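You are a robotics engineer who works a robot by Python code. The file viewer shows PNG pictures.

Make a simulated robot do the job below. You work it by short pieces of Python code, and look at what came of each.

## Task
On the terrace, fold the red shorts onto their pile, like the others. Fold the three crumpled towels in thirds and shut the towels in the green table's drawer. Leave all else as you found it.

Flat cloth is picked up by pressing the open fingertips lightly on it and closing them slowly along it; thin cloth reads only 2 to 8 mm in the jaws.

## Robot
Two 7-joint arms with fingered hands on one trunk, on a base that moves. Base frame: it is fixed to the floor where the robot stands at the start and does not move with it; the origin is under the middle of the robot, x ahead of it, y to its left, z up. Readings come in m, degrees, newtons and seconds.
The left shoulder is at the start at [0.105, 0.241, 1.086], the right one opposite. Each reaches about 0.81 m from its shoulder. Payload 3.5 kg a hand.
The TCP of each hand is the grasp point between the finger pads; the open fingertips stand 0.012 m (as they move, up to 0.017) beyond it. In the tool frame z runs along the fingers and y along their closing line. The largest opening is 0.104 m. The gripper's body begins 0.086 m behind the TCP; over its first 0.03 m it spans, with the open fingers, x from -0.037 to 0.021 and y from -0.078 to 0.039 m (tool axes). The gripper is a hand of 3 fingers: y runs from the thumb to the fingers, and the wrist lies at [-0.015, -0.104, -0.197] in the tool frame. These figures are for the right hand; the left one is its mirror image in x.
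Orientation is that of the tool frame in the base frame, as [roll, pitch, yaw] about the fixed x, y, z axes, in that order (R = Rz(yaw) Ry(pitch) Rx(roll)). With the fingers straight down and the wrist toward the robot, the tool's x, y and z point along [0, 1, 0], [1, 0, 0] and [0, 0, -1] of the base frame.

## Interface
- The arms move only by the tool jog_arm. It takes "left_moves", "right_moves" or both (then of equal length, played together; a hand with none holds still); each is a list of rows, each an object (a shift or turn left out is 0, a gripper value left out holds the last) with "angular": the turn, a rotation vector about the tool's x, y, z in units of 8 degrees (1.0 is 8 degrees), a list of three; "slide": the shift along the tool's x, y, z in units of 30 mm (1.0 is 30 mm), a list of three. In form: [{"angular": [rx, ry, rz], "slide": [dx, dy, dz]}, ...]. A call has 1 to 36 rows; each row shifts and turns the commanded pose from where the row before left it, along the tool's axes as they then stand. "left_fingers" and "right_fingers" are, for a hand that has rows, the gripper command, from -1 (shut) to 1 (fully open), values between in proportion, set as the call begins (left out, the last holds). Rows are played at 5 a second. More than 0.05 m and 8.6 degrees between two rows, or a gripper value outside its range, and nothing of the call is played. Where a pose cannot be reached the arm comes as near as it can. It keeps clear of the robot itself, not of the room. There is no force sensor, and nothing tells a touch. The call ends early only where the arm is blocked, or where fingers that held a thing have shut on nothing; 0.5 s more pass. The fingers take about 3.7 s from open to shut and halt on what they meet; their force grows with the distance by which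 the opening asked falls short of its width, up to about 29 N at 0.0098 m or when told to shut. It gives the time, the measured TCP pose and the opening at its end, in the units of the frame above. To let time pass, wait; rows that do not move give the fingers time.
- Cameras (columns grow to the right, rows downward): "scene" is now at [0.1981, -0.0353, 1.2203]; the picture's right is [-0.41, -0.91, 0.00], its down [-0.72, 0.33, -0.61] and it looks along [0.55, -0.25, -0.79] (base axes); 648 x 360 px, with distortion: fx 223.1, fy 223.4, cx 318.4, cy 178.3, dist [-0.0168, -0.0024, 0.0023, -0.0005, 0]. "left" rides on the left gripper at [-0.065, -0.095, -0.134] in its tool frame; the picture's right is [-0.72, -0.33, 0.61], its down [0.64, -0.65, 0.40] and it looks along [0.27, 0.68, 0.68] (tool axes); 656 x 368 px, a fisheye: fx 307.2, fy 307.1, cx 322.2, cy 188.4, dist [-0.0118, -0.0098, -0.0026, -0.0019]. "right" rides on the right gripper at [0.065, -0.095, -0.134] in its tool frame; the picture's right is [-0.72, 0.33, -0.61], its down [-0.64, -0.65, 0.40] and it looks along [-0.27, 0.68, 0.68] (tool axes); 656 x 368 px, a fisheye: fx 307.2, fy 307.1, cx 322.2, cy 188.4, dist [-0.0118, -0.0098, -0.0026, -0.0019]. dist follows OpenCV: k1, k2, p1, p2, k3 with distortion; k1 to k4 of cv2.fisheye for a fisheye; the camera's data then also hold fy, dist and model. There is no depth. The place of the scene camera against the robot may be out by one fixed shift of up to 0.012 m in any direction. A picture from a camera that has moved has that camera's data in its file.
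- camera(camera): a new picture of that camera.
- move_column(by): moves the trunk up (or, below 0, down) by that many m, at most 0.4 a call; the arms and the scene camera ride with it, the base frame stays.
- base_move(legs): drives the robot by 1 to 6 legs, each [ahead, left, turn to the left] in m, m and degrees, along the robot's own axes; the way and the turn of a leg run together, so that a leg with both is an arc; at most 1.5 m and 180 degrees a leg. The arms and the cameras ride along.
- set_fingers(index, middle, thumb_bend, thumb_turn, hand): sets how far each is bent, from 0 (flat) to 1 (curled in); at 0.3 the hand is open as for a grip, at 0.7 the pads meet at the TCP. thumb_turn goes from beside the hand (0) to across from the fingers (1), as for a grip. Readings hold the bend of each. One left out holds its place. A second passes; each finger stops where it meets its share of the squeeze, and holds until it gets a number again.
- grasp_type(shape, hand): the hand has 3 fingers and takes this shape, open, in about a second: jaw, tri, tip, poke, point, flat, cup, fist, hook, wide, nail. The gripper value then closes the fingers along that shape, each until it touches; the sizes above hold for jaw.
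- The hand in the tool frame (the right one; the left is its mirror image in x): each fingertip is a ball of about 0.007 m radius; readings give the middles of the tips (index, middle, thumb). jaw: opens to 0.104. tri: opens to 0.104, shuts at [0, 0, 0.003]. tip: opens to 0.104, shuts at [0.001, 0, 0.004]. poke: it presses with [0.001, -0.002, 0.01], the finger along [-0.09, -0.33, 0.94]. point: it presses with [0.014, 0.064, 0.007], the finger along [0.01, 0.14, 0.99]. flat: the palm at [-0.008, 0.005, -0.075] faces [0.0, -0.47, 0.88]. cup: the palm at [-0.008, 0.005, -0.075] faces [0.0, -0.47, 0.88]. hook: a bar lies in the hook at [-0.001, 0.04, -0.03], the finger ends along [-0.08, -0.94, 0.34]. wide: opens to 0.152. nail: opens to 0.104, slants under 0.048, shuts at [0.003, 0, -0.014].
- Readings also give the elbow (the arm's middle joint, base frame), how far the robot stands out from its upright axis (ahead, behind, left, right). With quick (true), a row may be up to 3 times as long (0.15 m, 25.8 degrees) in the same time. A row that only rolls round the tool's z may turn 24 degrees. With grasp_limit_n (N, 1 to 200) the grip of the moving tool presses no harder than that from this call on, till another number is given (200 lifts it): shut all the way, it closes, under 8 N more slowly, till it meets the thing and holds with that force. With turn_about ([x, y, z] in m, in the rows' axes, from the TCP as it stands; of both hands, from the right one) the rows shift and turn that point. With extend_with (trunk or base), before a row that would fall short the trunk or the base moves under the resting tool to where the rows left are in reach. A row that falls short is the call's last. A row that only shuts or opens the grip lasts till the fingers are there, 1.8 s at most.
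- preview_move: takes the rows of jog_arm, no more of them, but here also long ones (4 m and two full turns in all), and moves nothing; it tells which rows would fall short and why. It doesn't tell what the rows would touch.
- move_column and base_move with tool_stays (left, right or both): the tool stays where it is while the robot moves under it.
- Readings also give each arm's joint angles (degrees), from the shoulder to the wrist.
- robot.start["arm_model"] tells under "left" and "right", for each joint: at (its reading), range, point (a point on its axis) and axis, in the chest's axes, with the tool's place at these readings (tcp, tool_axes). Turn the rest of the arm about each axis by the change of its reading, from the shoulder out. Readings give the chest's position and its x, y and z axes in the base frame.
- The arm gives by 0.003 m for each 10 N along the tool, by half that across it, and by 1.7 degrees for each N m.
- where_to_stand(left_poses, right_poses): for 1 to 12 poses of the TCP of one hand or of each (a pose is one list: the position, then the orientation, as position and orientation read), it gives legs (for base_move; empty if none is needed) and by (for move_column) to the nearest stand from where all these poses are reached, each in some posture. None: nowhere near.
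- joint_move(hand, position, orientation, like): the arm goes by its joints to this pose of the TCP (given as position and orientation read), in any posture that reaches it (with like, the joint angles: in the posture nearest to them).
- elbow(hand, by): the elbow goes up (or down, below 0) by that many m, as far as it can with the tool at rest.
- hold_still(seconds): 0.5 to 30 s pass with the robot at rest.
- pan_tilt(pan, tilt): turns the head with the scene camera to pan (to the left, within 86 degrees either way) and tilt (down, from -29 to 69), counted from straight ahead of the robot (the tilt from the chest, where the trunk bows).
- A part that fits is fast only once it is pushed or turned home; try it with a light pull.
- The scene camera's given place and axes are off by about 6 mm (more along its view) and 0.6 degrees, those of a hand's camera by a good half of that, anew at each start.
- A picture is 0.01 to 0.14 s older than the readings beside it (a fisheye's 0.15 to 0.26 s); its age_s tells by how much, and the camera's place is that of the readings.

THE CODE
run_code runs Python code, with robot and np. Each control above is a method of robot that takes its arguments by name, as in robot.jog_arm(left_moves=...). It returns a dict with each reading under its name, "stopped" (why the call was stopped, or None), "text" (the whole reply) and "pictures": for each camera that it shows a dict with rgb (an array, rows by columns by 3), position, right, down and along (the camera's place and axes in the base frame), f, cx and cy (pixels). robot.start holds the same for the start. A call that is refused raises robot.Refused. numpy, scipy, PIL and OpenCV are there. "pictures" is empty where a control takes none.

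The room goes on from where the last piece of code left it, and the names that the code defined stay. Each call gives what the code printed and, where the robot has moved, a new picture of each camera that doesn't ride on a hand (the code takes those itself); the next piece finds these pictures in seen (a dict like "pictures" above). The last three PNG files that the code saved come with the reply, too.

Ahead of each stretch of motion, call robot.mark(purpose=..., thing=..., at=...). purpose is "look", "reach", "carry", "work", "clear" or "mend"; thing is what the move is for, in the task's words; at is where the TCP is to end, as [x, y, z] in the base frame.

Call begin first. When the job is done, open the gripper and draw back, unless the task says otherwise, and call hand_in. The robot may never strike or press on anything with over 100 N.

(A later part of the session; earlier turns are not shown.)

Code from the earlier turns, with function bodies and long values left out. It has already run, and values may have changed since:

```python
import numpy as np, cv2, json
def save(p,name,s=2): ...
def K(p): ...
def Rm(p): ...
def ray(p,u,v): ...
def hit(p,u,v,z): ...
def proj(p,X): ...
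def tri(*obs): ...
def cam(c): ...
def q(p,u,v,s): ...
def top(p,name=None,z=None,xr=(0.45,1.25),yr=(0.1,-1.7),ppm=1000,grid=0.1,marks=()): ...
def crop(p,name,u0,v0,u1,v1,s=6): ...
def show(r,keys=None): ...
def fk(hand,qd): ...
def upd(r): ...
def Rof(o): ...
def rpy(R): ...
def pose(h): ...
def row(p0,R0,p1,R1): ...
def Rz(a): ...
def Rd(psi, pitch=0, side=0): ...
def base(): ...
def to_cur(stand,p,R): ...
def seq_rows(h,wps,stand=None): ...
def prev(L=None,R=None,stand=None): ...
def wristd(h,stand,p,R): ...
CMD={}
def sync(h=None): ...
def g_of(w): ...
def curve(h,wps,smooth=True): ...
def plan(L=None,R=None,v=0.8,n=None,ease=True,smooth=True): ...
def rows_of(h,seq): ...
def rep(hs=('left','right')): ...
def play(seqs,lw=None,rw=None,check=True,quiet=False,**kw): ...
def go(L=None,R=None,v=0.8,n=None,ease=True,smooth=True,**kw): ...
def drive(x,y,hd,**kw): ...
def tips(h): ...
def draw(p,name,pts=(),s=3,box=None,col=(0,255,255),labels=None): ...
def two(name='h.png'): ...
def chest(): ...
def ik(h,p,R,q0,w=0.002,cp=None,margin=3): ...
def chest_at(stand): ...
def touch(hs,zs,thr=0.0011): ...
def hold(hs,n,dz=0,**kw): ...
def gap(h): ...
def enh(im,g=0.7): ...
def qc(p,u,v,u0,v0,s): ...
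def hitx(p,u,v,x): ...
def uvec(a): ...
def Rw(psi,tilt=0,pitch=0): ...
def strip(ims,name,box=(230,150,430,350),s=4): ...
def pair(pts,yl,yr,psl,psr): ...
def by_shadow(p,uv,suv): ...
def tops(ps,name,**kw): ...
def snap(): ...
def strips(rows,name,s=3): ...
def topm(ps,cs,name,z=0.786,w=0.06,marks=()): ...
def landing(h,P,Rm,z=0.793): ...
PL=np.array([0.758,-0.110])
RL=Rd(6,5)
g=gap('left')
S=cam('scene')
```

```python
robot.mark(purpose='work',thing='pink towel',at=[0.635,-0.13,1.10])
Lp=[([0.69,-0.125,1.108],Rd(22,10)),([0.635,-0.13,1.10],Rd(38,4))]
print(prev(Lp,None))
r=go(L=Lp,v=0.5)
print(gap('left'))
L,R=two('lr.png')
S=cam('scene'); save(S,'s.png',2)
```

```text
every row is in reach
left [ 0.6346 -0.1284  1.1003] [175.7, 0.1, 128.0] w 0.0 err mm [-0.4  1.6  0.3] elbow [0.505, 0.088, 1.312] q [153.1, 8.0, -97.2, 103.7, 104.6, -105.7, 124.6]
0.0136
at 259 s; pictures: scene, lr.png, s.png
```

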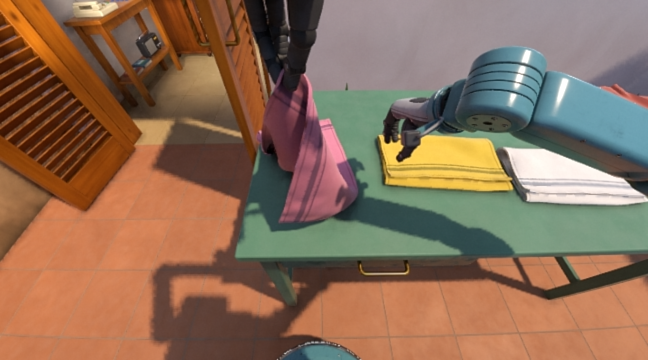

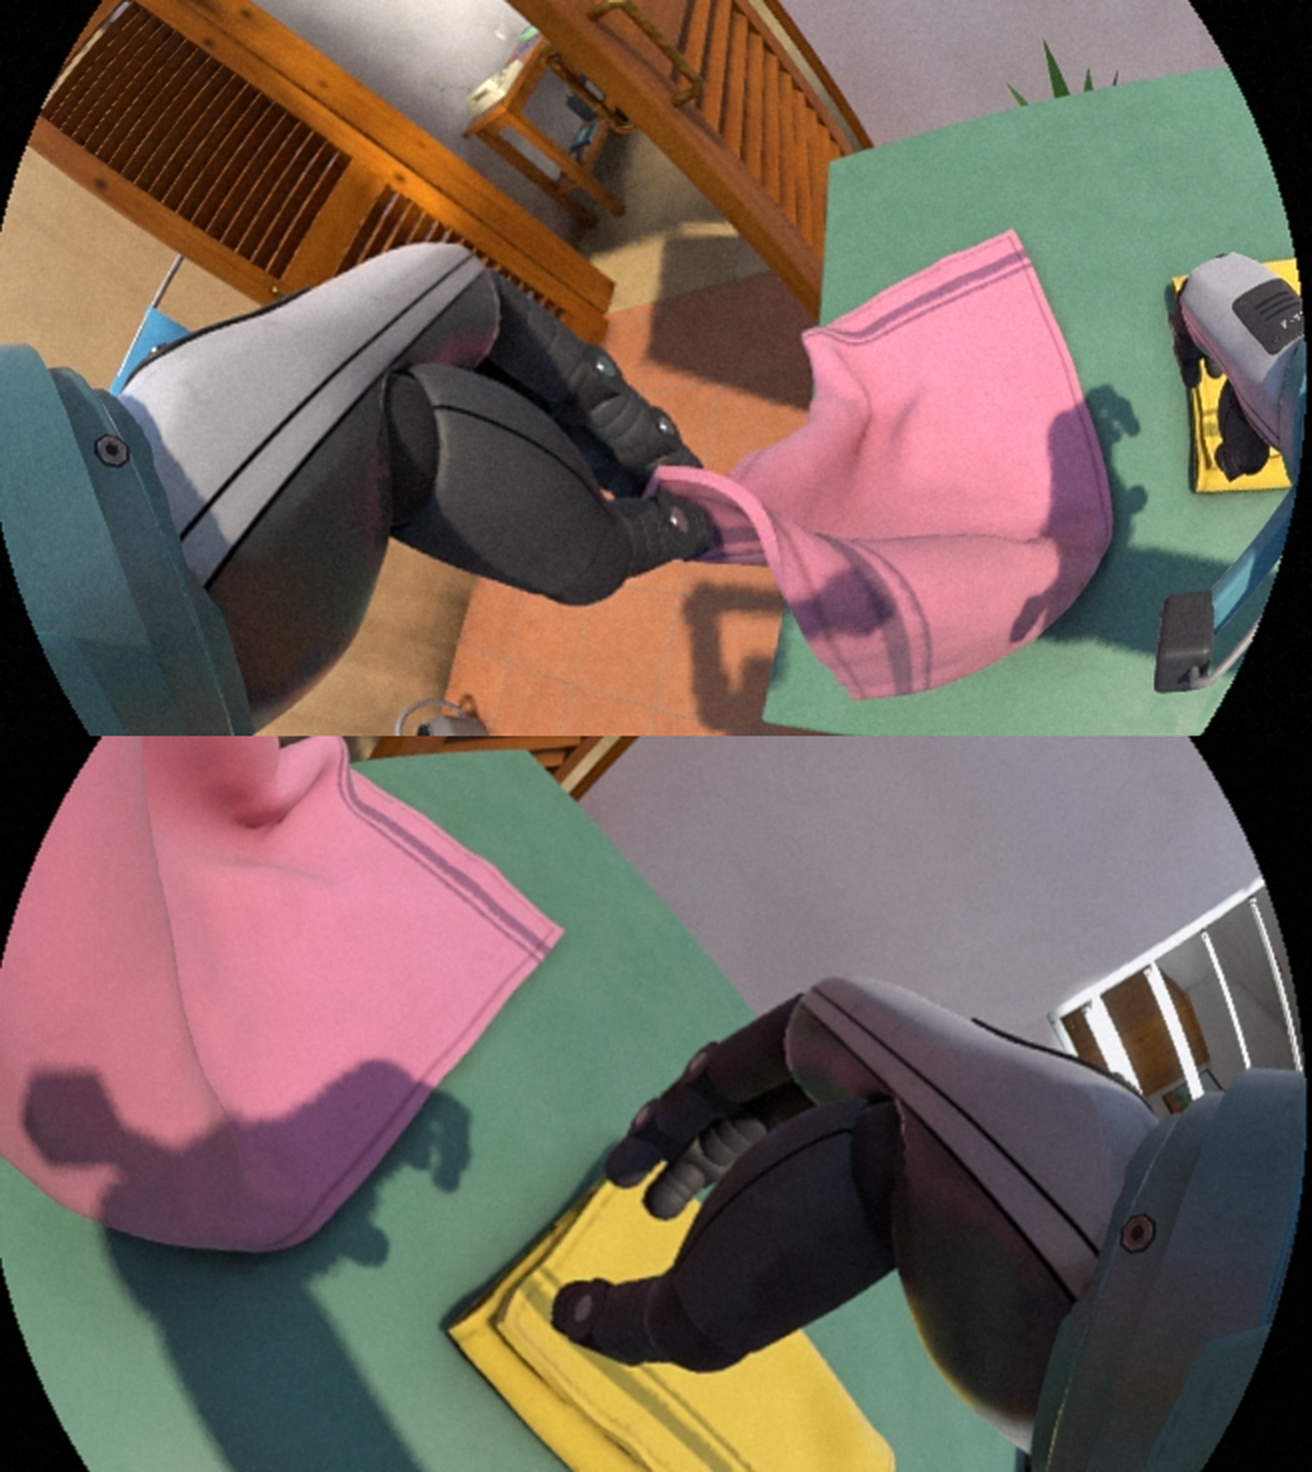

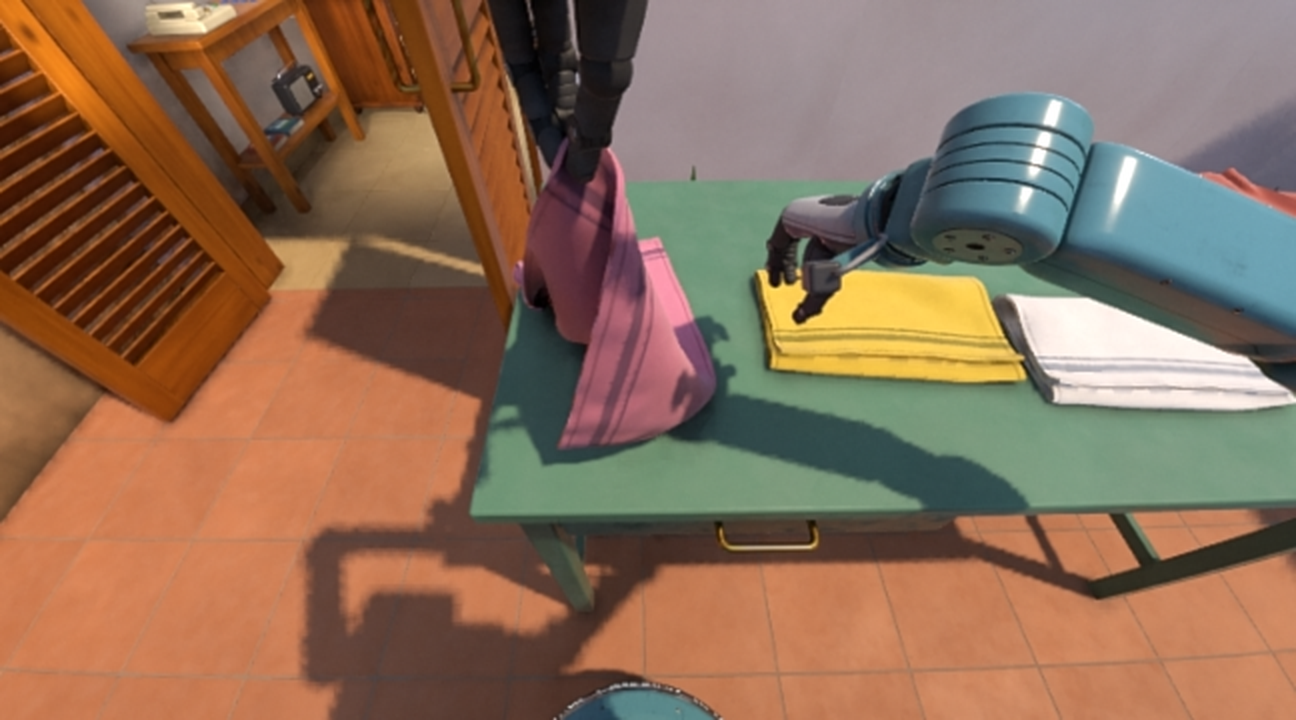

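```python
robot.mark(purpose='work',thing='pink towel',at=[0.745,-0.06,0.95])
Lp=[([0.645,-0.19,1.10],Rd(30,5)),([0.685,-0.175,1.04],Rd(18,5)),([0.745,-0.065,0.955],Rd(0,5))]
Rp=[([0.69,-0.40,0.89],Rd(8,4)),([0.65,-0.40,0.875],Rd(0,4)),([0.64,-0.36,0.87],Rd(-8,4))]
print(prev(Lp,Rp))
r=go(L=Lp,R=Rp,v=0.5)
print(gap('left'))
L,R=two('lr.png')
S=cam('scene'); save(S,'s.png',2)
```

```text
right hand would fall short: row 2, 3 (row 2: joint 4 at its end (1 is at the shoulder); short by 0.006 m and 1.0 degrees; the last pose is in reach with the trunk moved by 0.05 m; with extend_with the robot looks for a place from which the rows are in reach)
NOT PLAYED: right hand would fall short: row 7, 8, 10, 12 (row 7: joint 4 at its end (1 is at the shoulder); short by 0.005 m and 1.0 degrees; the last pose is in reach with the trunk moved by 0.05 m; with extend_with the robot looks for a place from which the rows are in reach)
left fingertips at the last pose, as now bent (base frame): [[0.752, -0.071, 0.951], [0.748, -0.057, 0.953], [0.736, -0.065, 0.951]]
right fingertips at the last pose, as now bent (base frame): [[0.665, -0.358, 0.868], [0.663, -0.375, 0.868], [0.616, -0.357, 0.866]]
0.0136
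at 260 s; pictures: scene, lr.png, s.png
```

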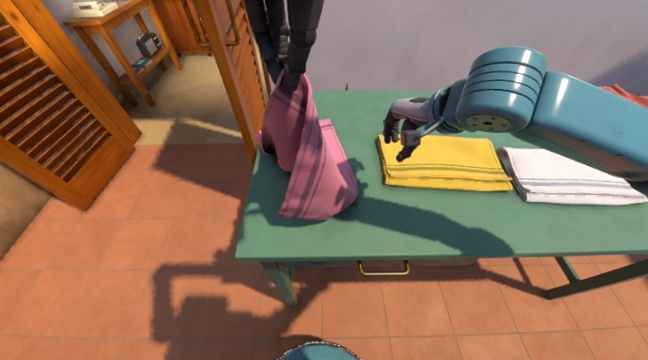

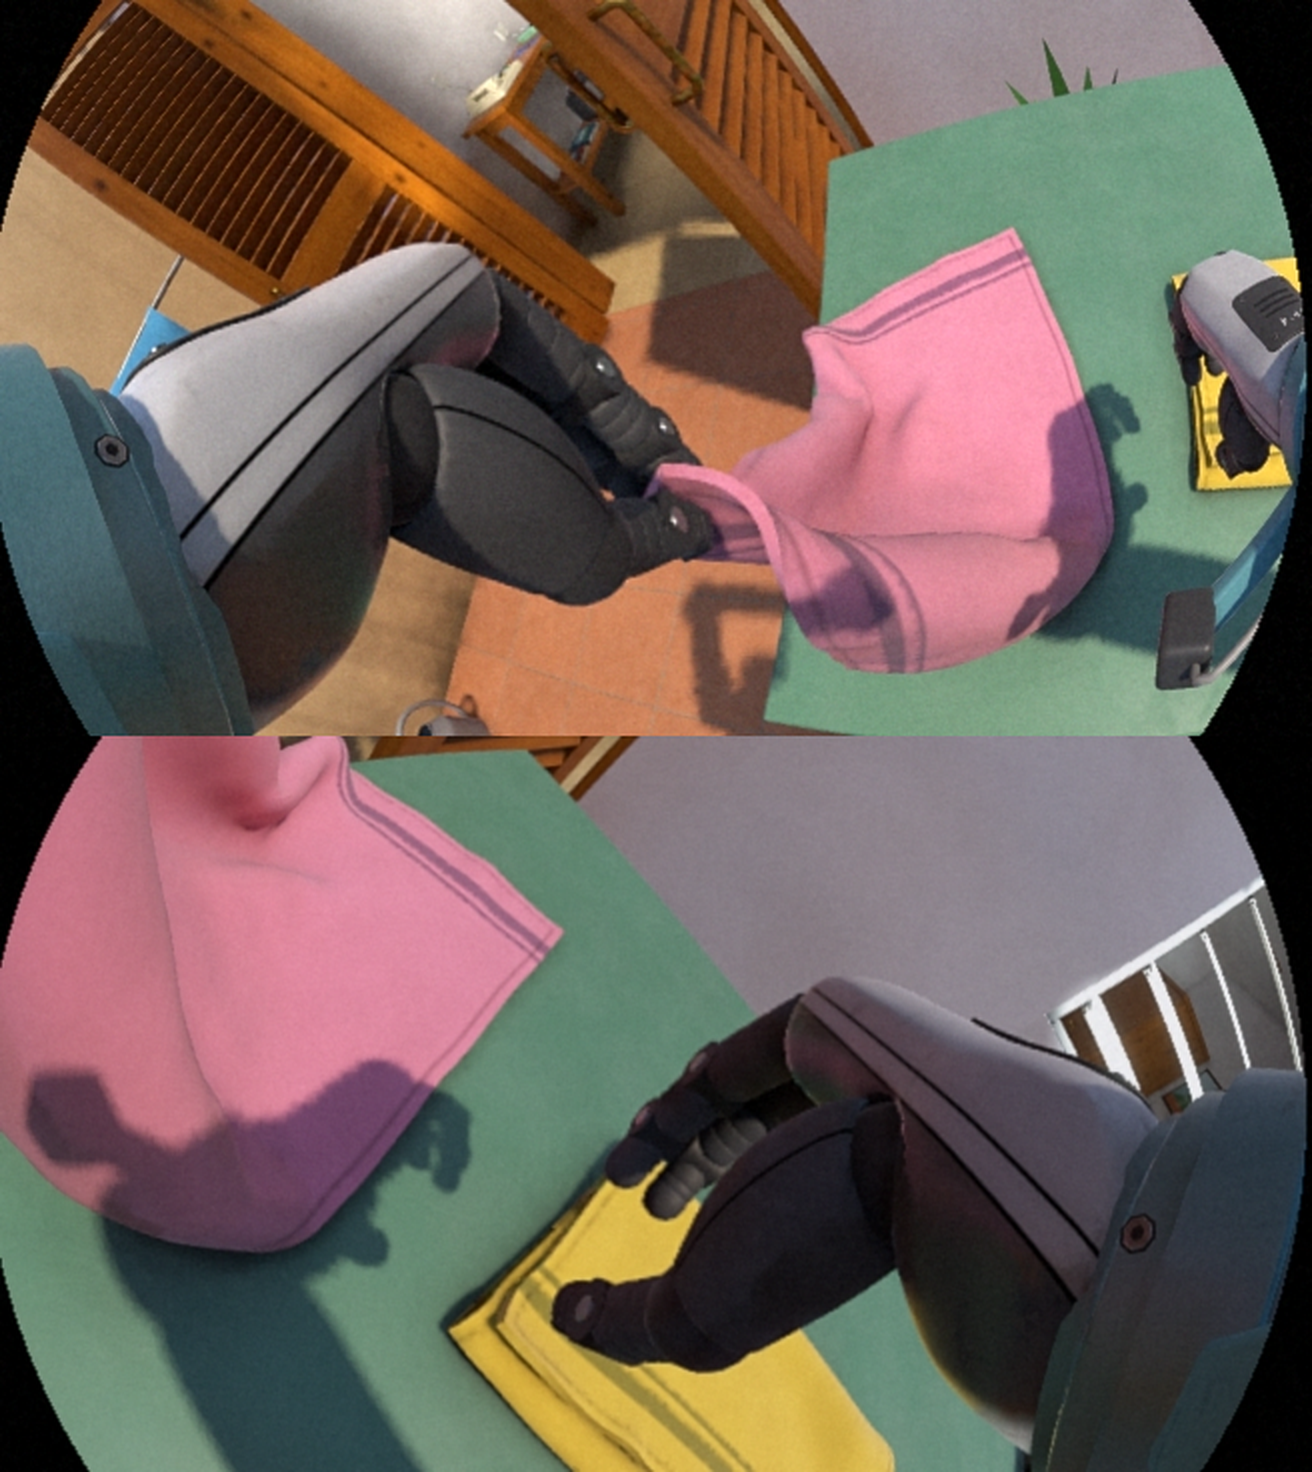

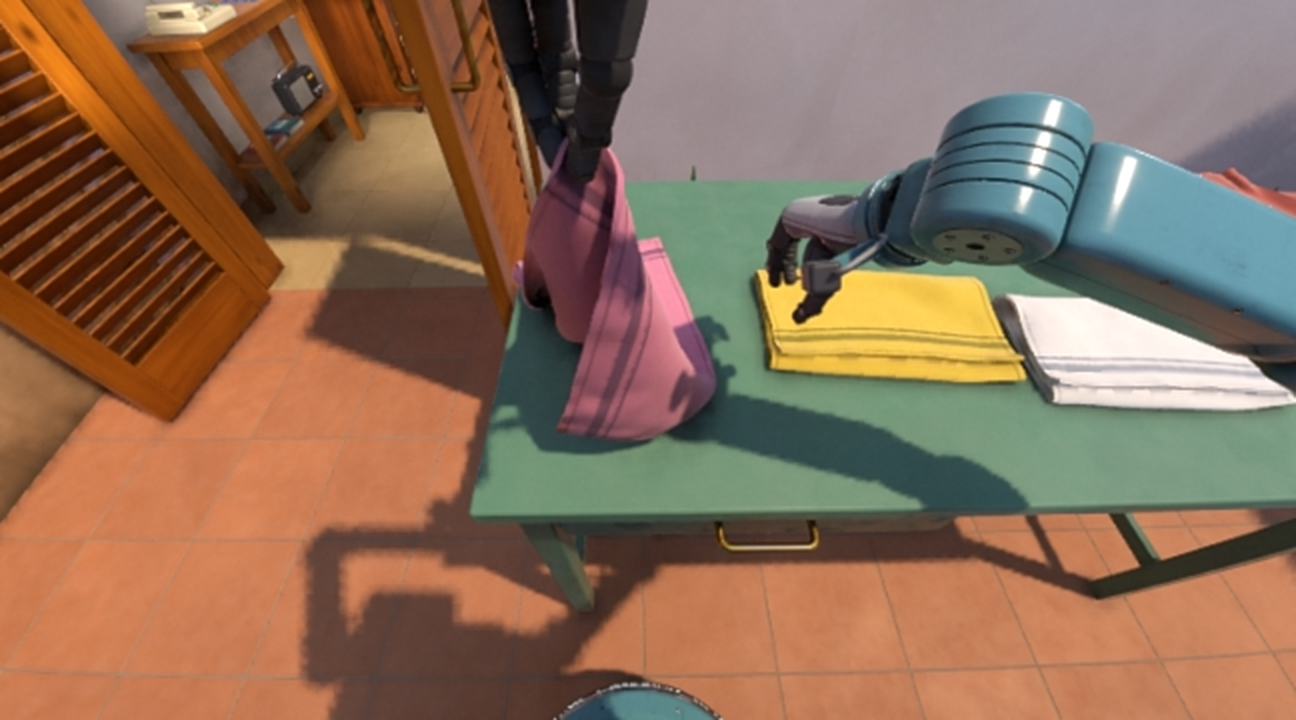

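```python
Lp=[([0.645,-0.19,1.10],Rd(30,5)),([0.695,-0.18,1.045],Rd(18,5)),([0.755,-0.075,0.96],Rd(0,5))]
Rp=[([0.70,-0.40,0.89],Rd(8,4)),([0.68,-0.40,0.875],Rd(2,2)),([0.665,-0.36,0.87],Rd(0,2))]
r=go(L=Lp,R=Rp,v=0.5)
print(gap('left'))
L,R=two('lr.png')
S=cam('scene'); save(S,'s.png',2)
```

```text
left [ 0.7543 -0.0739  0.9601] [175.2, 0.1, 90.2] w 0.0 err mm [-0.7  1.1  0.1] elbow [0.549, 0.199, 1.215] q [134.0, 29.3, -112.4, 115.0, 67.7, -69.9, 92.1]
right [ 0.6653 -0.3594  0.87  ] [177.9, -0.1, 90.0] w 0.0326 err mm [ 0.3  0.6 -0. ] elbow [0.483, -0.643, 1.024] q [81.9, 56.4, -71.7, 140.1, 43.7, -91.4, 77.5]
0.0135
at 264 s; pictures: scene, lr.png, s.png
```

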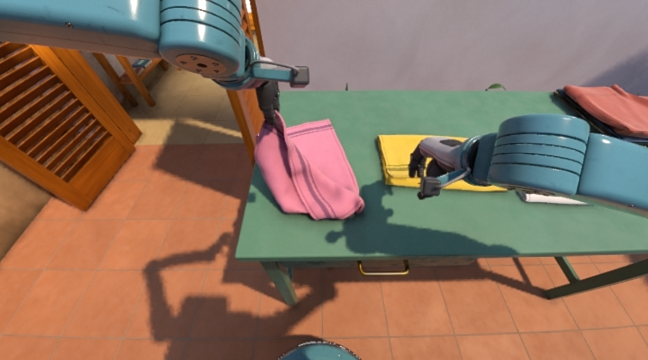

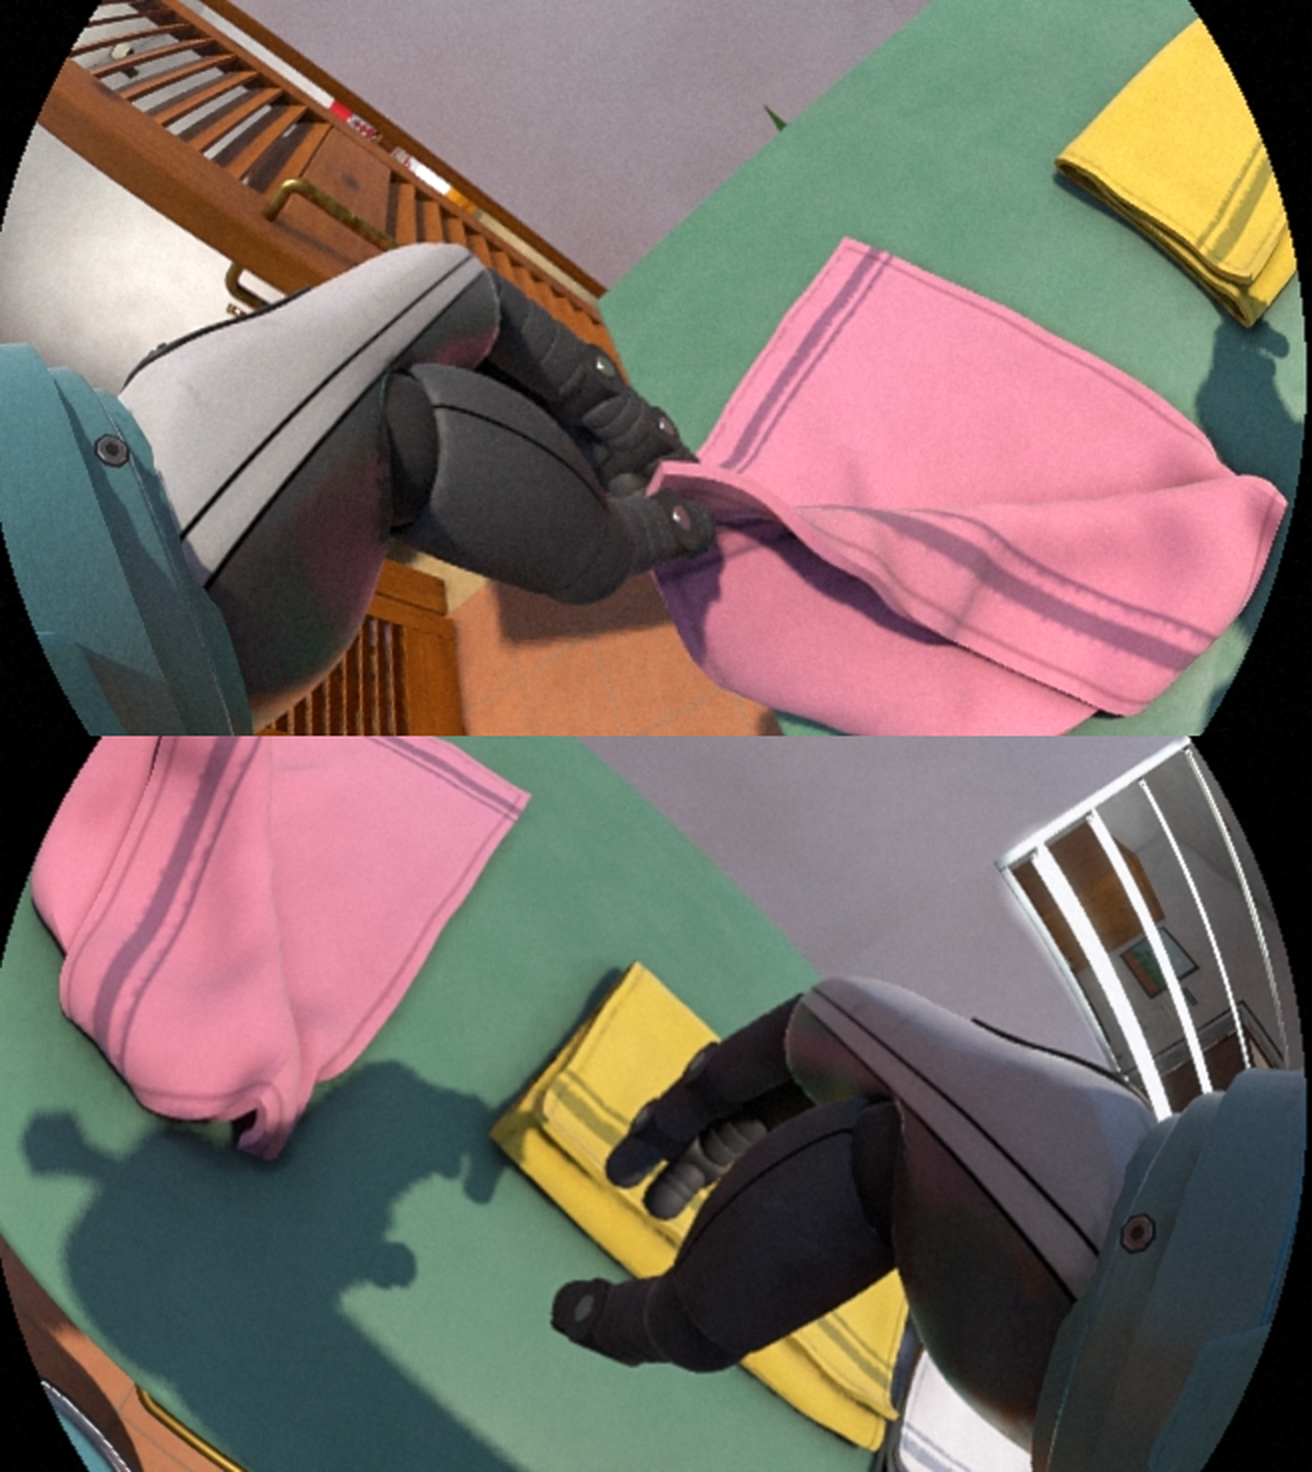

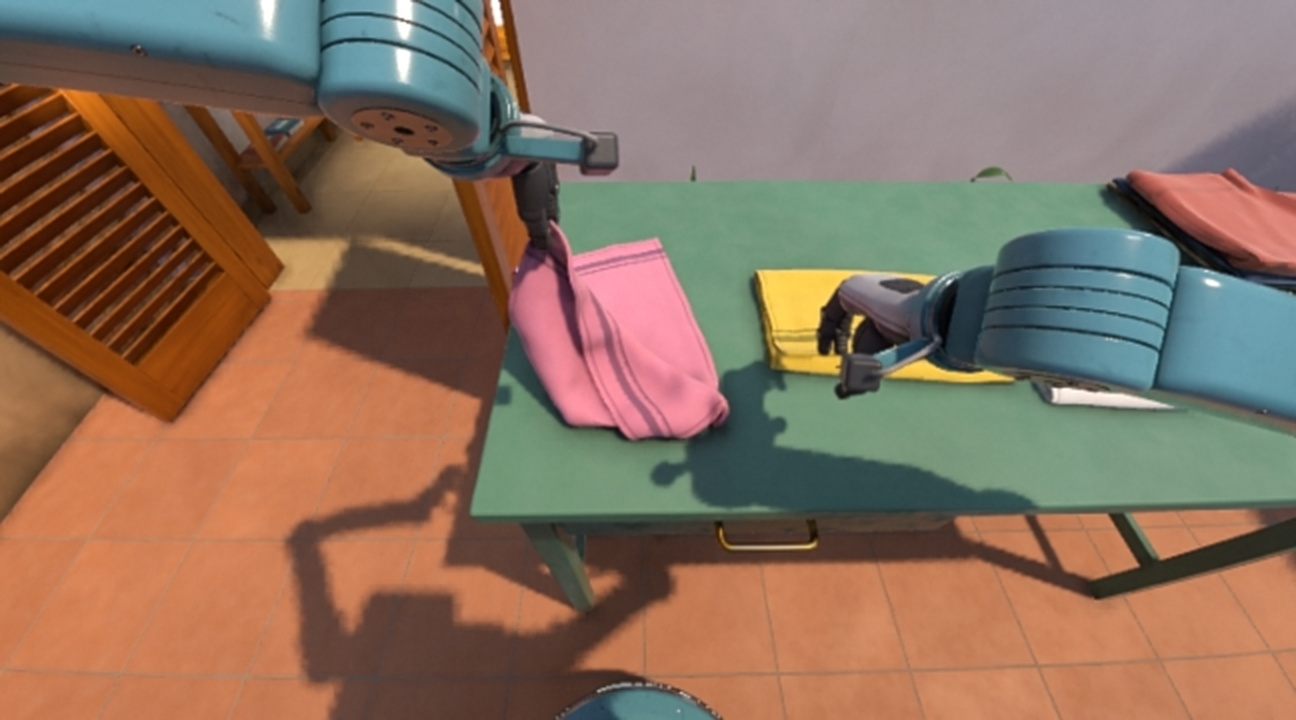

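```python
from scipy.spatial.transform import Rotation as Ro, Slerp
def Rh(az,el,roll=0):
    a,e=np.radians([az,el])
    z=np.array([np.cos(a)*np.cos(e),np.sin(a)*np.cos(e),-np.sin(e)])
    x=np.array([0,0,1.])-z*z[2]; x/=np.linalg.norm(x)
    y=np.cross(z,x)
    M=np.stack([x,y,z],1)
    return M@Ro.from_euler('z',roll,degrees=True).as_matrix()
def slp(A,B,t): return Slerp([0,1],Ro.from_matrix([A,B]))(t).as_matrix()
R0=CMD['left'][1] if isinstance(CMD['left'],(tuple,list)) else pose('left')[1]
for az,el in [(0,25),(15,25),(30,25),(15,40),(0,40)]:
    Rt=Rh(az,el)
    Lp=[([0.77,-0.09,1.06],slp(R0,Rt,0.33)),([0.80,-0.115,1.17],slp(R0,Rt,0.66)),([0.84,-0.13,1.27],Rt)]
    print(az,el,prev(Lp,None))
R1=pose('right')[1]
for az,el in [(20,10),(35,10),(50,10),(35,25),(5,20)]:
    Rt=Rh(az,el)
    Rp=[([0.68,-0.33,0.93],slp(R1,Rt,0.5)),([0.70,-0.24,1.0],Rt),([0.78,-0.17,1.0],Rt)]
    print('R',az,el,prev(None,Rp))
```

```text
0 25 every row is in reach
15 25 every row is in reach
30 25 every row is in reach
15 40 every row is in reach
0 40 every row is in reach
R 20 10 right hand would fall short: row 1, 2, 3 (row 1: joint 4 at its end (1 is at the shoulder); short by 0.049 m and 37.0 degrees; another posture of the arm reaches the last pose; with extend_with the robot looks for a place from which the rows are in reach)
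R 35 10 right hand would fall short: row 1, 2, 3 (row 1: joint 4 at its end (1 is at the shoulder); short by 0.045 m and 31.0 degrees; another posture of the arm reaches the last pose; with extend_with the robot looks for a place from which the rows are in reach)
R 50 10 right hand would fall short: row 1, 2, 3 (row 1: joint 4 at its end (1 is at the shoulder); short by 0.034 m and 23.0 degrees; another posture of the arm reaches the last pose; with extend_with the robot looks for a place from which the rows are in reach)
R 35 25 right hand would fall short: row 1, 2, 3 (row 1: joint 4 at its end (1 is at the shoulder); short by 0.04 m and 24.0 degrees; another posture of the arm reaches the last pose; with extend_with the robot looks for a place from which the rows are in reach)
R 5 20 right hand would fall short: row 1, 2, 3 (row 1: joint 4 at its end (1 is at the shoulder); short by 0.049 m and 38.0 degrees; the last pose is in reach with the trunk moved by 0.05 m; with extend_with the robot looks for a place from which the rows are in reach)
at 264 s; pictures: scene
```

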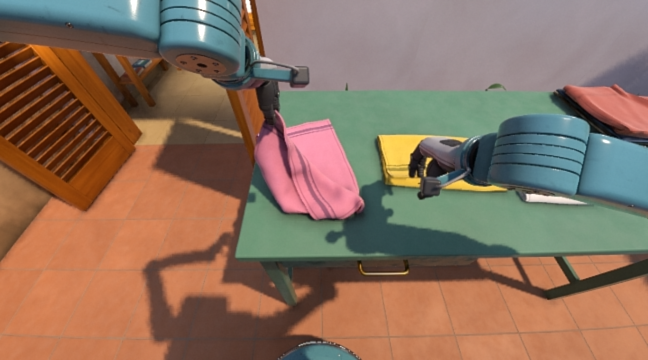

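```python
for az,el in [(5,20),(20,10),(35,10),(50,10),(35,25),(70,15)]:
    Rt=Rh(az,el)
    C=np.array([0.84,-0.17,1.0])
    Rp=[([0.76,-0.36,0.95],slp(R1,Rt,0.3)),([0.80,-0.32,1.0],slp(R1,Rt,0.7)),(C-0.08*Rt[:,2],Rt),(C,Rt)]
    print('R',az,el,prev(None,Rp))
```

```text
R 5 20 right hand would fall short: row 3, 4 (row 3: the arm would meet the other arm; short by 0.046 m and 10.0 degrees; the last pose is in reach with the trunk moved by 0.05 m; with extend_with the robot looks for a place from which the rows are in reach)
R 20 10 every row is in reach
R 35 10 every row is in reach
R 50 10 every row is in reach
R 35 25 every row is in reach
R 70 15 every row is in reach
at 264 s; pictures: scene
```

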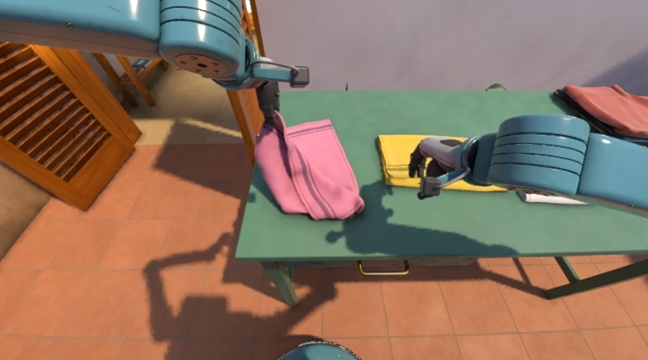

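```python
robot.mark(purpose='work',thing='pink towel',at=[0.89,-0.12,1.28])
Rt=Rh(30,25)
Lp=[([0.78,-0.09,1.06],slp(R0,Rt,0.33)),([0.83,-0.105,1.17],slp(R0,Rt,0.66)),([0.89,-0.12,1.28],Rt)]
r=go(L=Lp,v=0.6)
print(gap('left'))
```

```text
left [ 0.8898 -0.1196  1.2798] [-179.5, -65.0, 29.5] w 0.0 err mm [-0.2  0.4 -0.2] elbow [0.521, 0.0939, 1.296] q [149.5, 9.0, -105.1, 65.9, 78.8, -55.9, -16.4]
0.0132
at 268 s; pictures: scene
```

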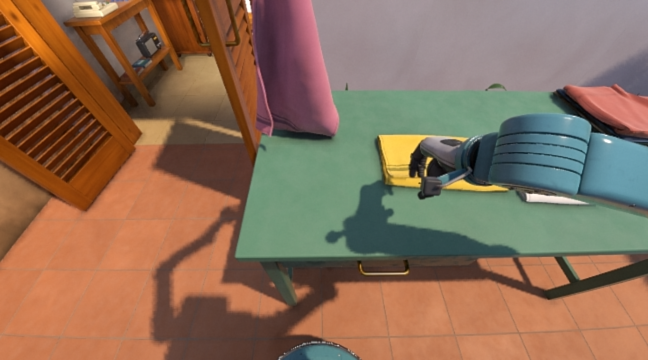

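```python
L,R=two('lr.png')
S=cam('scene'); save(S,'s.png',2)
```

```text
at 270 s; pictures: lr.png, s.png
```

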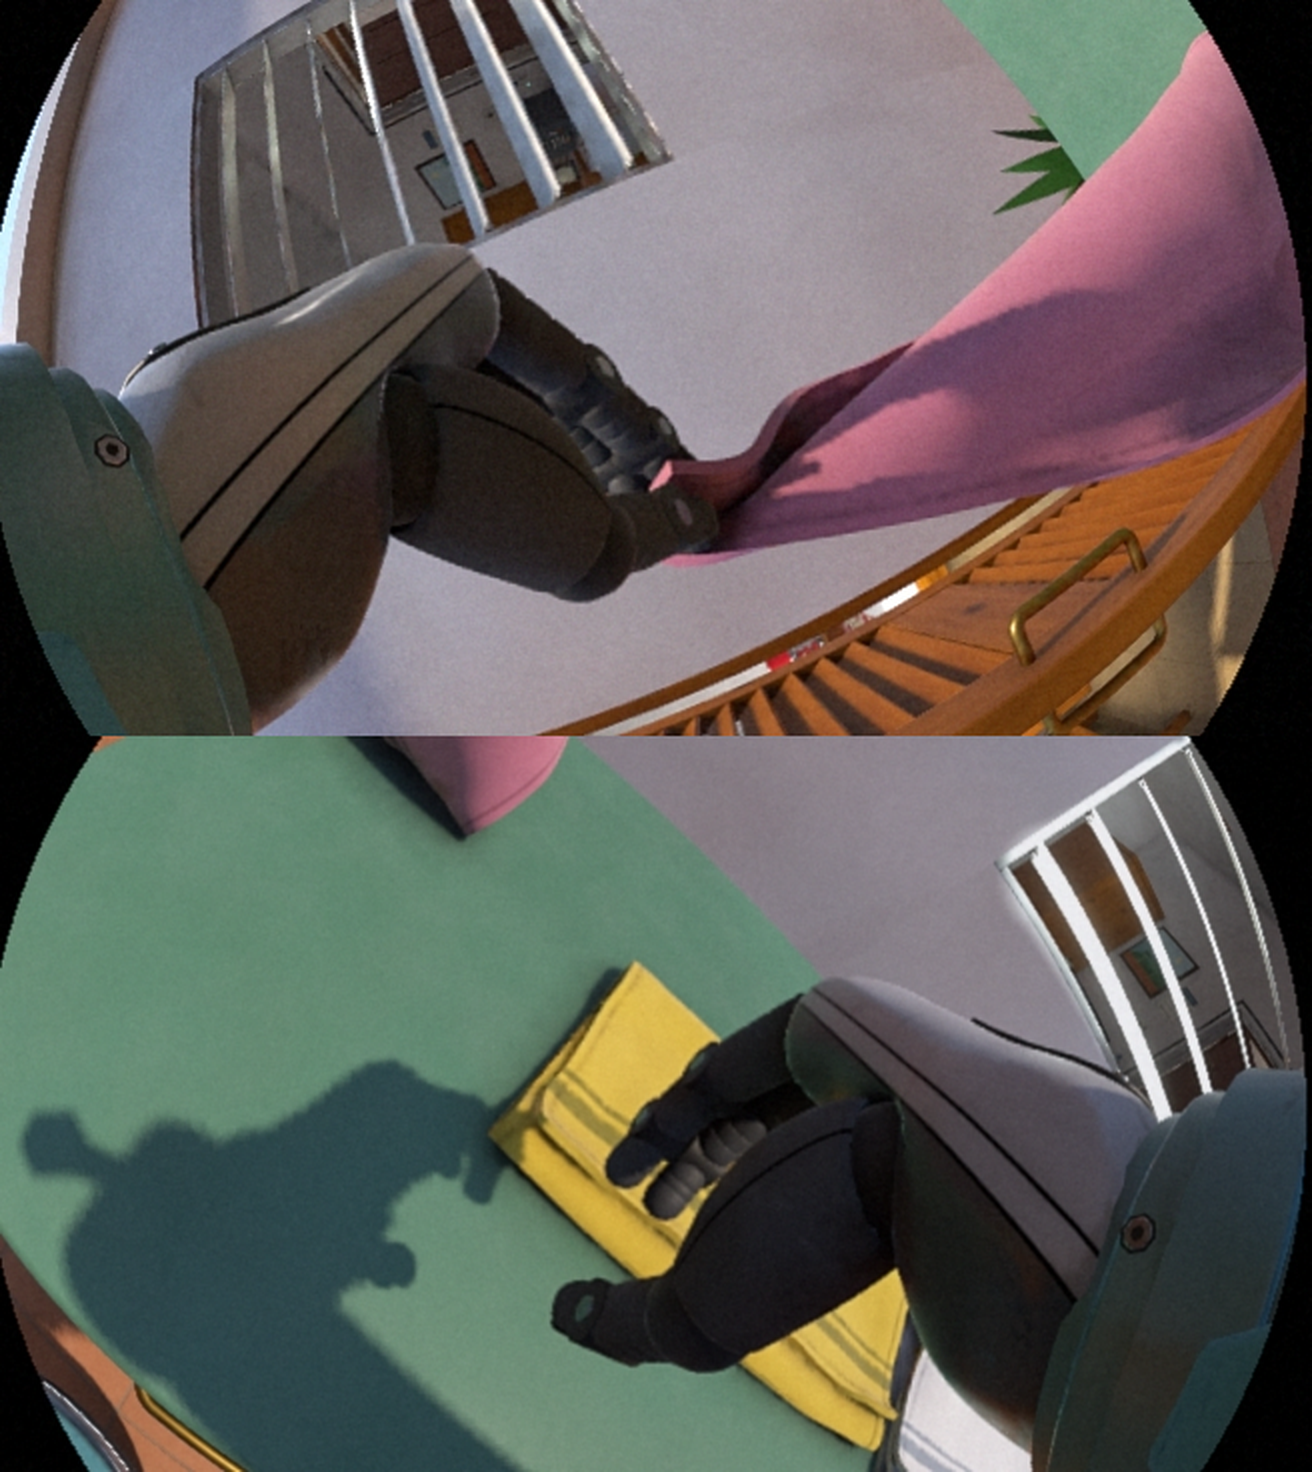

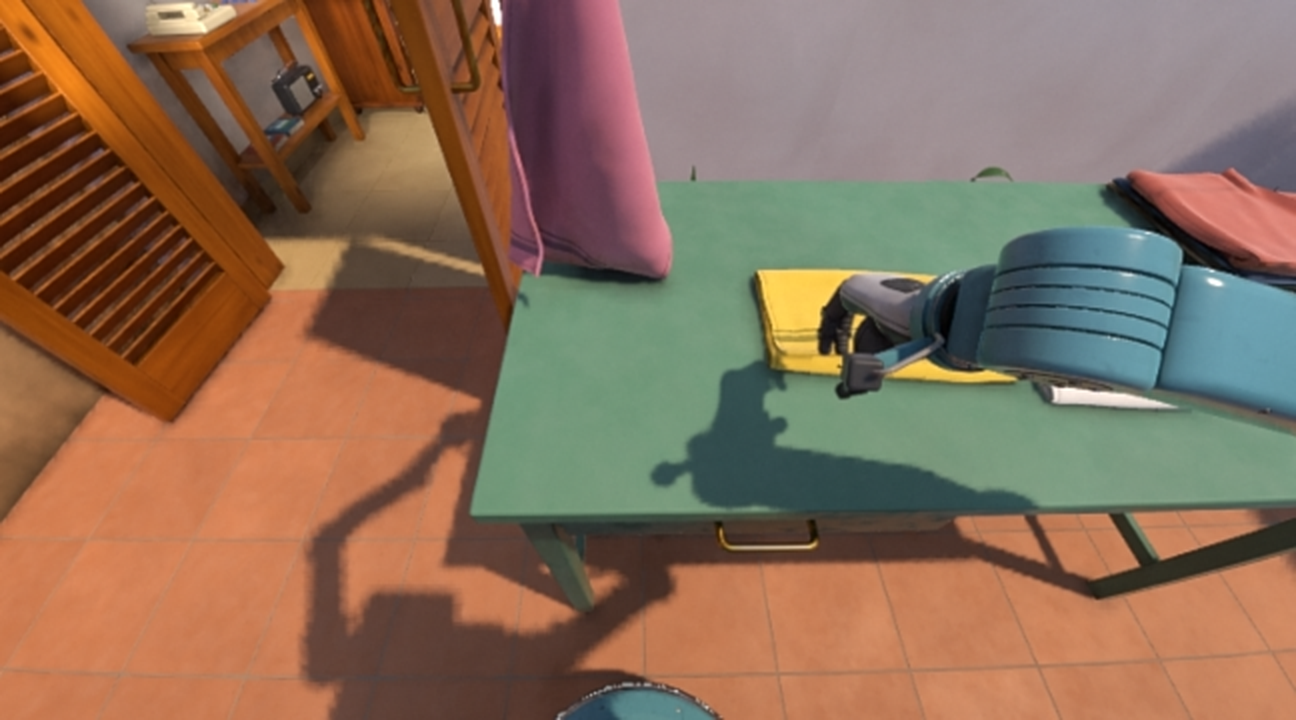

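```python
robot.mark(purpose='look',thing='pink towel',at=[0.89,-0.12,1.28])
r=robot.pan_tilt(pan=0,tilt=28); upd(r)
S=cam('scene'); crop(S,'s.png',200,0,450,300,4)
crop(L,'a.png',300,0,656,330,4)
```

```text
at 271 s; pictures: scene, s.png, a.png
```

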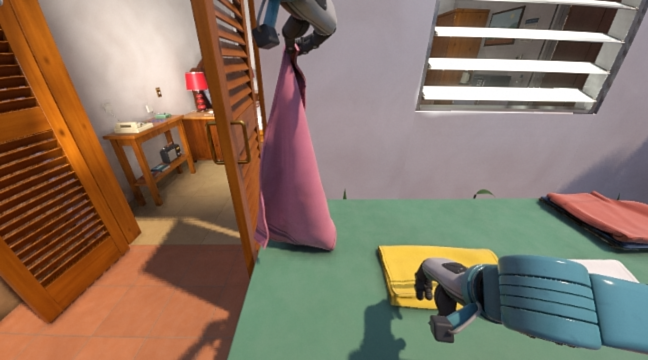

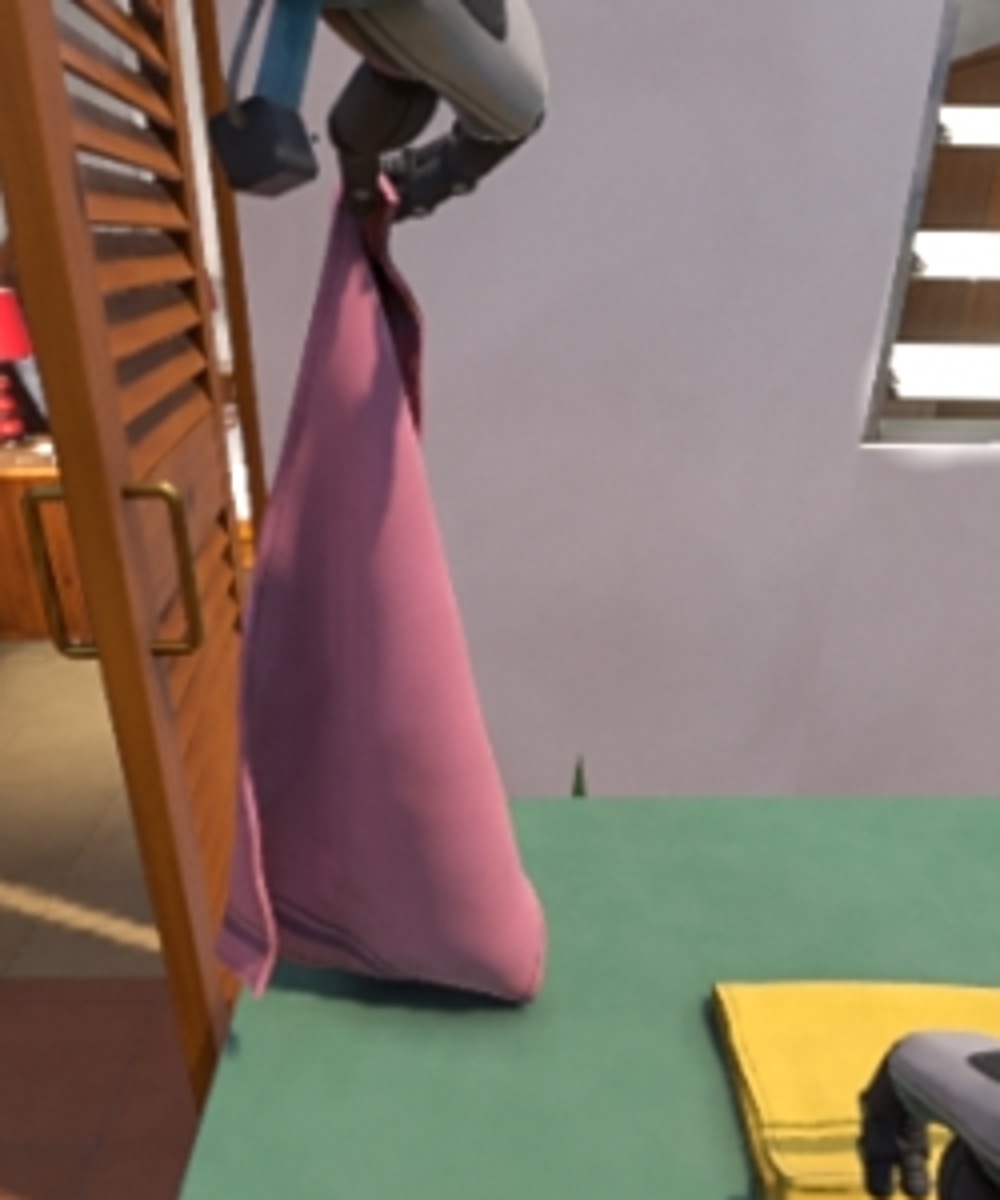

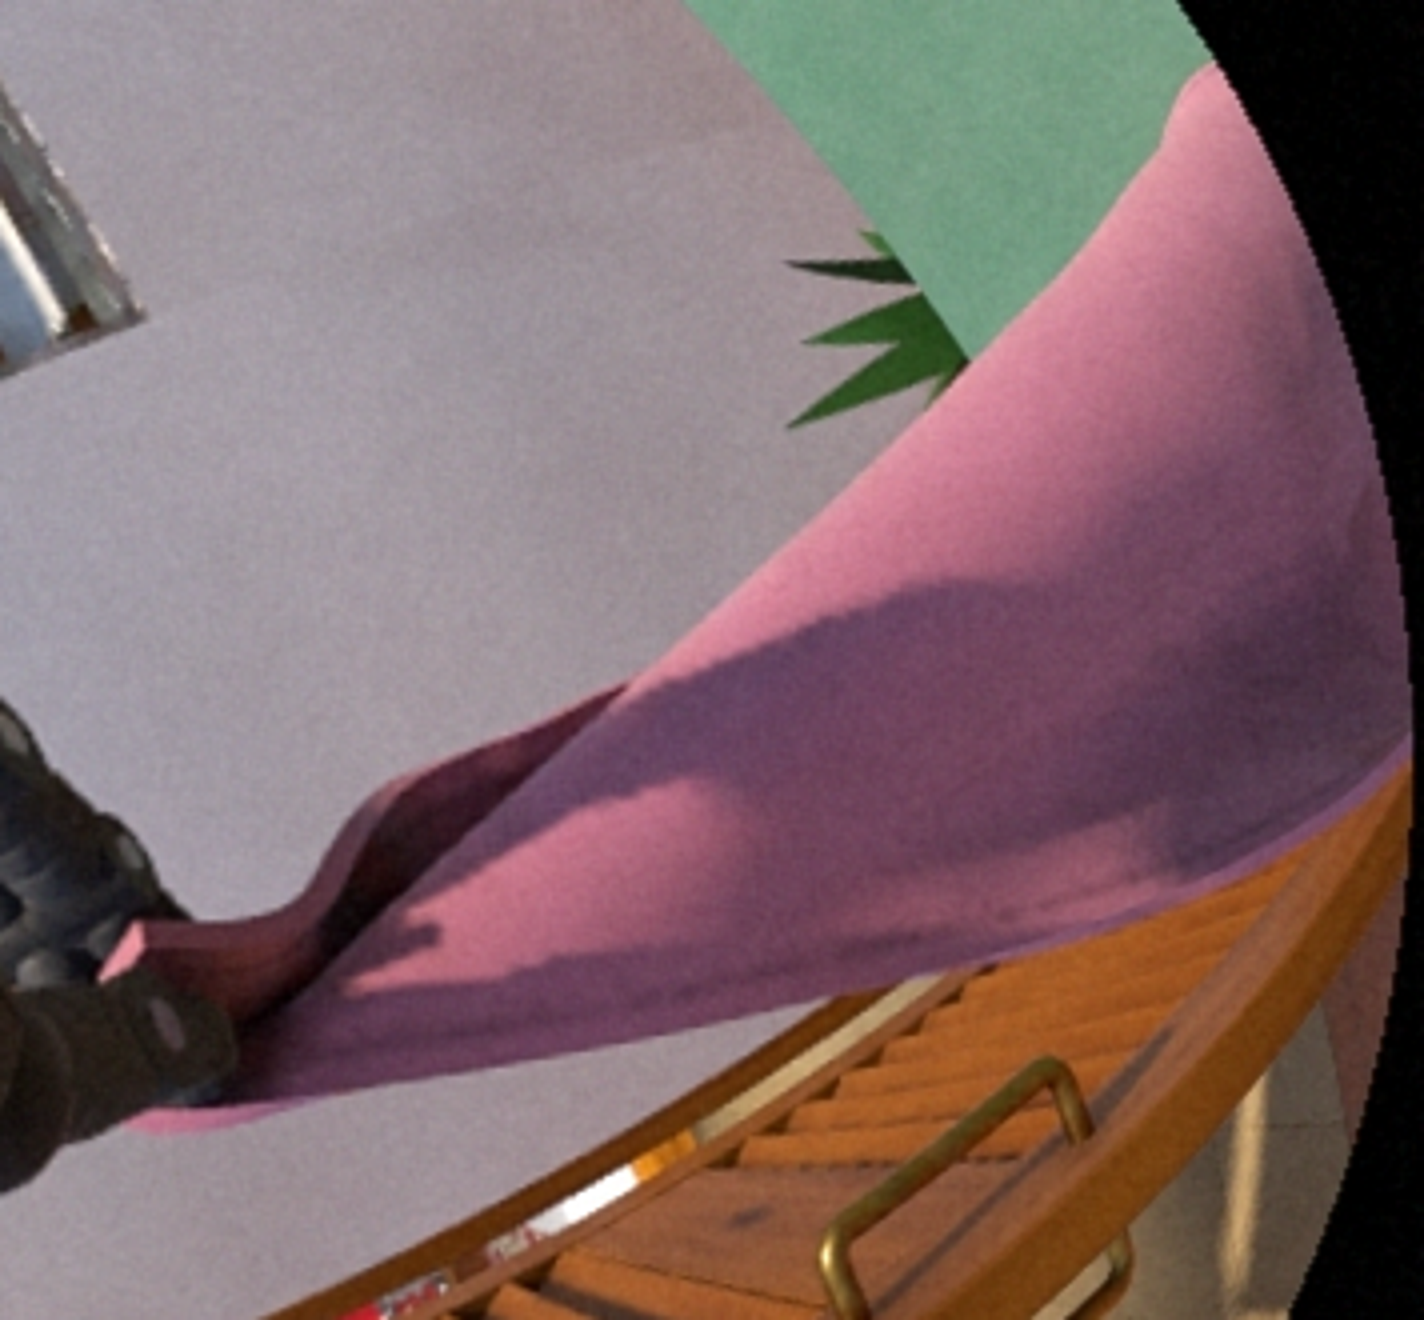

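```python
for P in [(0.78,-0.12,1.35),(0.74,-0.08,1.35)]:
  for az,el,ro in [(-60,25,0),(-90,25,0),(-60,45,0),(-90,45,0),(-110,45,0),(-90,35,30),(-90,35,-30)]:
    Rt=Rh(az,el,ro); Rs=Rh(30,25)
    Lp=[(np.array([0.89,-0.12,1.28])*(1-t)+np.array(P)*t,slp(Rs,Rt,t)) for t in (0.33,0.66,1)]
    print(P,az,el,ro,prev(Lp,None)[:150])
```

```text
(0.78, -0.12, 1.35) -60 25 0 left hand would fall short: row 3 (row 3: the arm is stretched; short by 0.01 m and 7.0 degrees; the last pose is in reach with the trunk moved by 0.1
(0.78, -0.12, 1.35) -90 25 0 left hand would fall short: row 3 (row 3: the arm is stretched; short by 0.044 m and 42.0 degrees; no clear posture reaches the last pose from here; i
(0.78, -0.12, 1.35) -60 45 0 left hand would fall short: row 3 (row 3: the arm is stretched; short by 0.041 m and 29.0 degrees; no clear posture reaches the last pose from here; i
(0.78, -0.12, 1.35) -90 45 0 left hand would fall short: row 2, 3 (row 2: the arm is stretched; short by 0.016 m and 16.0 degrees; no clear posture reaches the last pose from here
(0.78, -0.12, 1.35) -110 45 0 left hand would fall short: row 2, 3 (row 2: the arm is stretched; short by 0.025 m and 27.0 degrees; no clear posture reaches the last pose from here
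(0.78, -0.12, 1.35) -90 35 30 left hand would fall short: row 2, 3 (row 2: the arm is stretched; short by 0.008 m and 9.0 degrees; no clear posture reaches the last pose from here;
(0.78, -0.12, 1.35) -90 35 -30 left hand would fall short: row 2, 3 (row 2: the arm is stretched; short by 0.004 m and 4.0 degrees; no clear posture reaches the last pose from here;
(0.74, -0.08, 1.35) -60 25 0 every row is in reach
(0.74, -0.08, 1.35) -90 25 0 left hand would fall short: row 3 (row 3: the arm is stretched; short by 0.045 m and 32.0 degrees; no clear posture reaches the last pose from here; i
(0.74, -0.08, 1.35) -60 45 0 left hand would fall short: row 3 (row 3: the arm is stretched; short by 0.034 m and 19.0 degrees; the last pose is in reach with the trunk moved by 0
(0.74, -0.08, 1.35) -90 45 0 left hand would fall short: row 2, 3 (row 2: the arm is stretched; short by 0.011 m and 8.0 degrees; no clear posture reaches the last pose from here;
(0.74, -0.08, 1.35) -110 45 0 left hand would fall short: row 2, 3 (row 2: the arm is stretched; short by 0.025 m and 20.0 degrees; no clear posture reaches the last pose from here
(0.74, -0.08, 1.35) -90 35 30 left hand would fall short: row 3 (row 3: the arm is stretched; short by 0.057 m and 47.0 degrees; no clear posture reaches the last pose from here; i
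(0.74, -0.08, 1.35) -90 35 -30 left hand would fall short: row 3 (row 3: the arm is stretched; short by 0.045 m and 30.0 degrees; no clear posture reaches the last pose from here; i
at 275 s; pictures: scene
```

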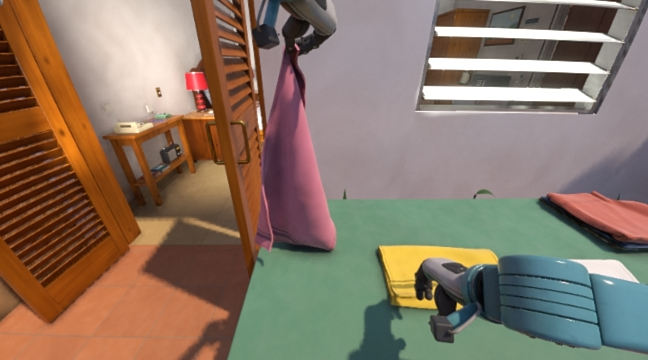

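```python
P=(0.725,-0.09,1.345); Rt=Rh(-65,18); Rs=Rh(30,25)
Lp=[([0.85,-0.115,1.325],slp(Rs,Rt,0.25)),([0.78,-0.10,1.345],slp(Rs,Rt,0.65)),(P,Rt)]
robot.mark(purpose='work',thing='pink towel',at=list(P))
r=go(L=Lp,v=0.5)
print(gap('left'))
```

```text
left [ 0.7249 -0.0906  1.3457] [179.4, -71.7, -64.3] w 0.0 err mm [-0.1 -0.6  0.7] elbow [0.559, 0.174, 1.217] q [127.3, 23.5, -52.4, 48.1, 145.5, -93.5, -118.7]
0.0128
at 281 s; pictures: scene
```

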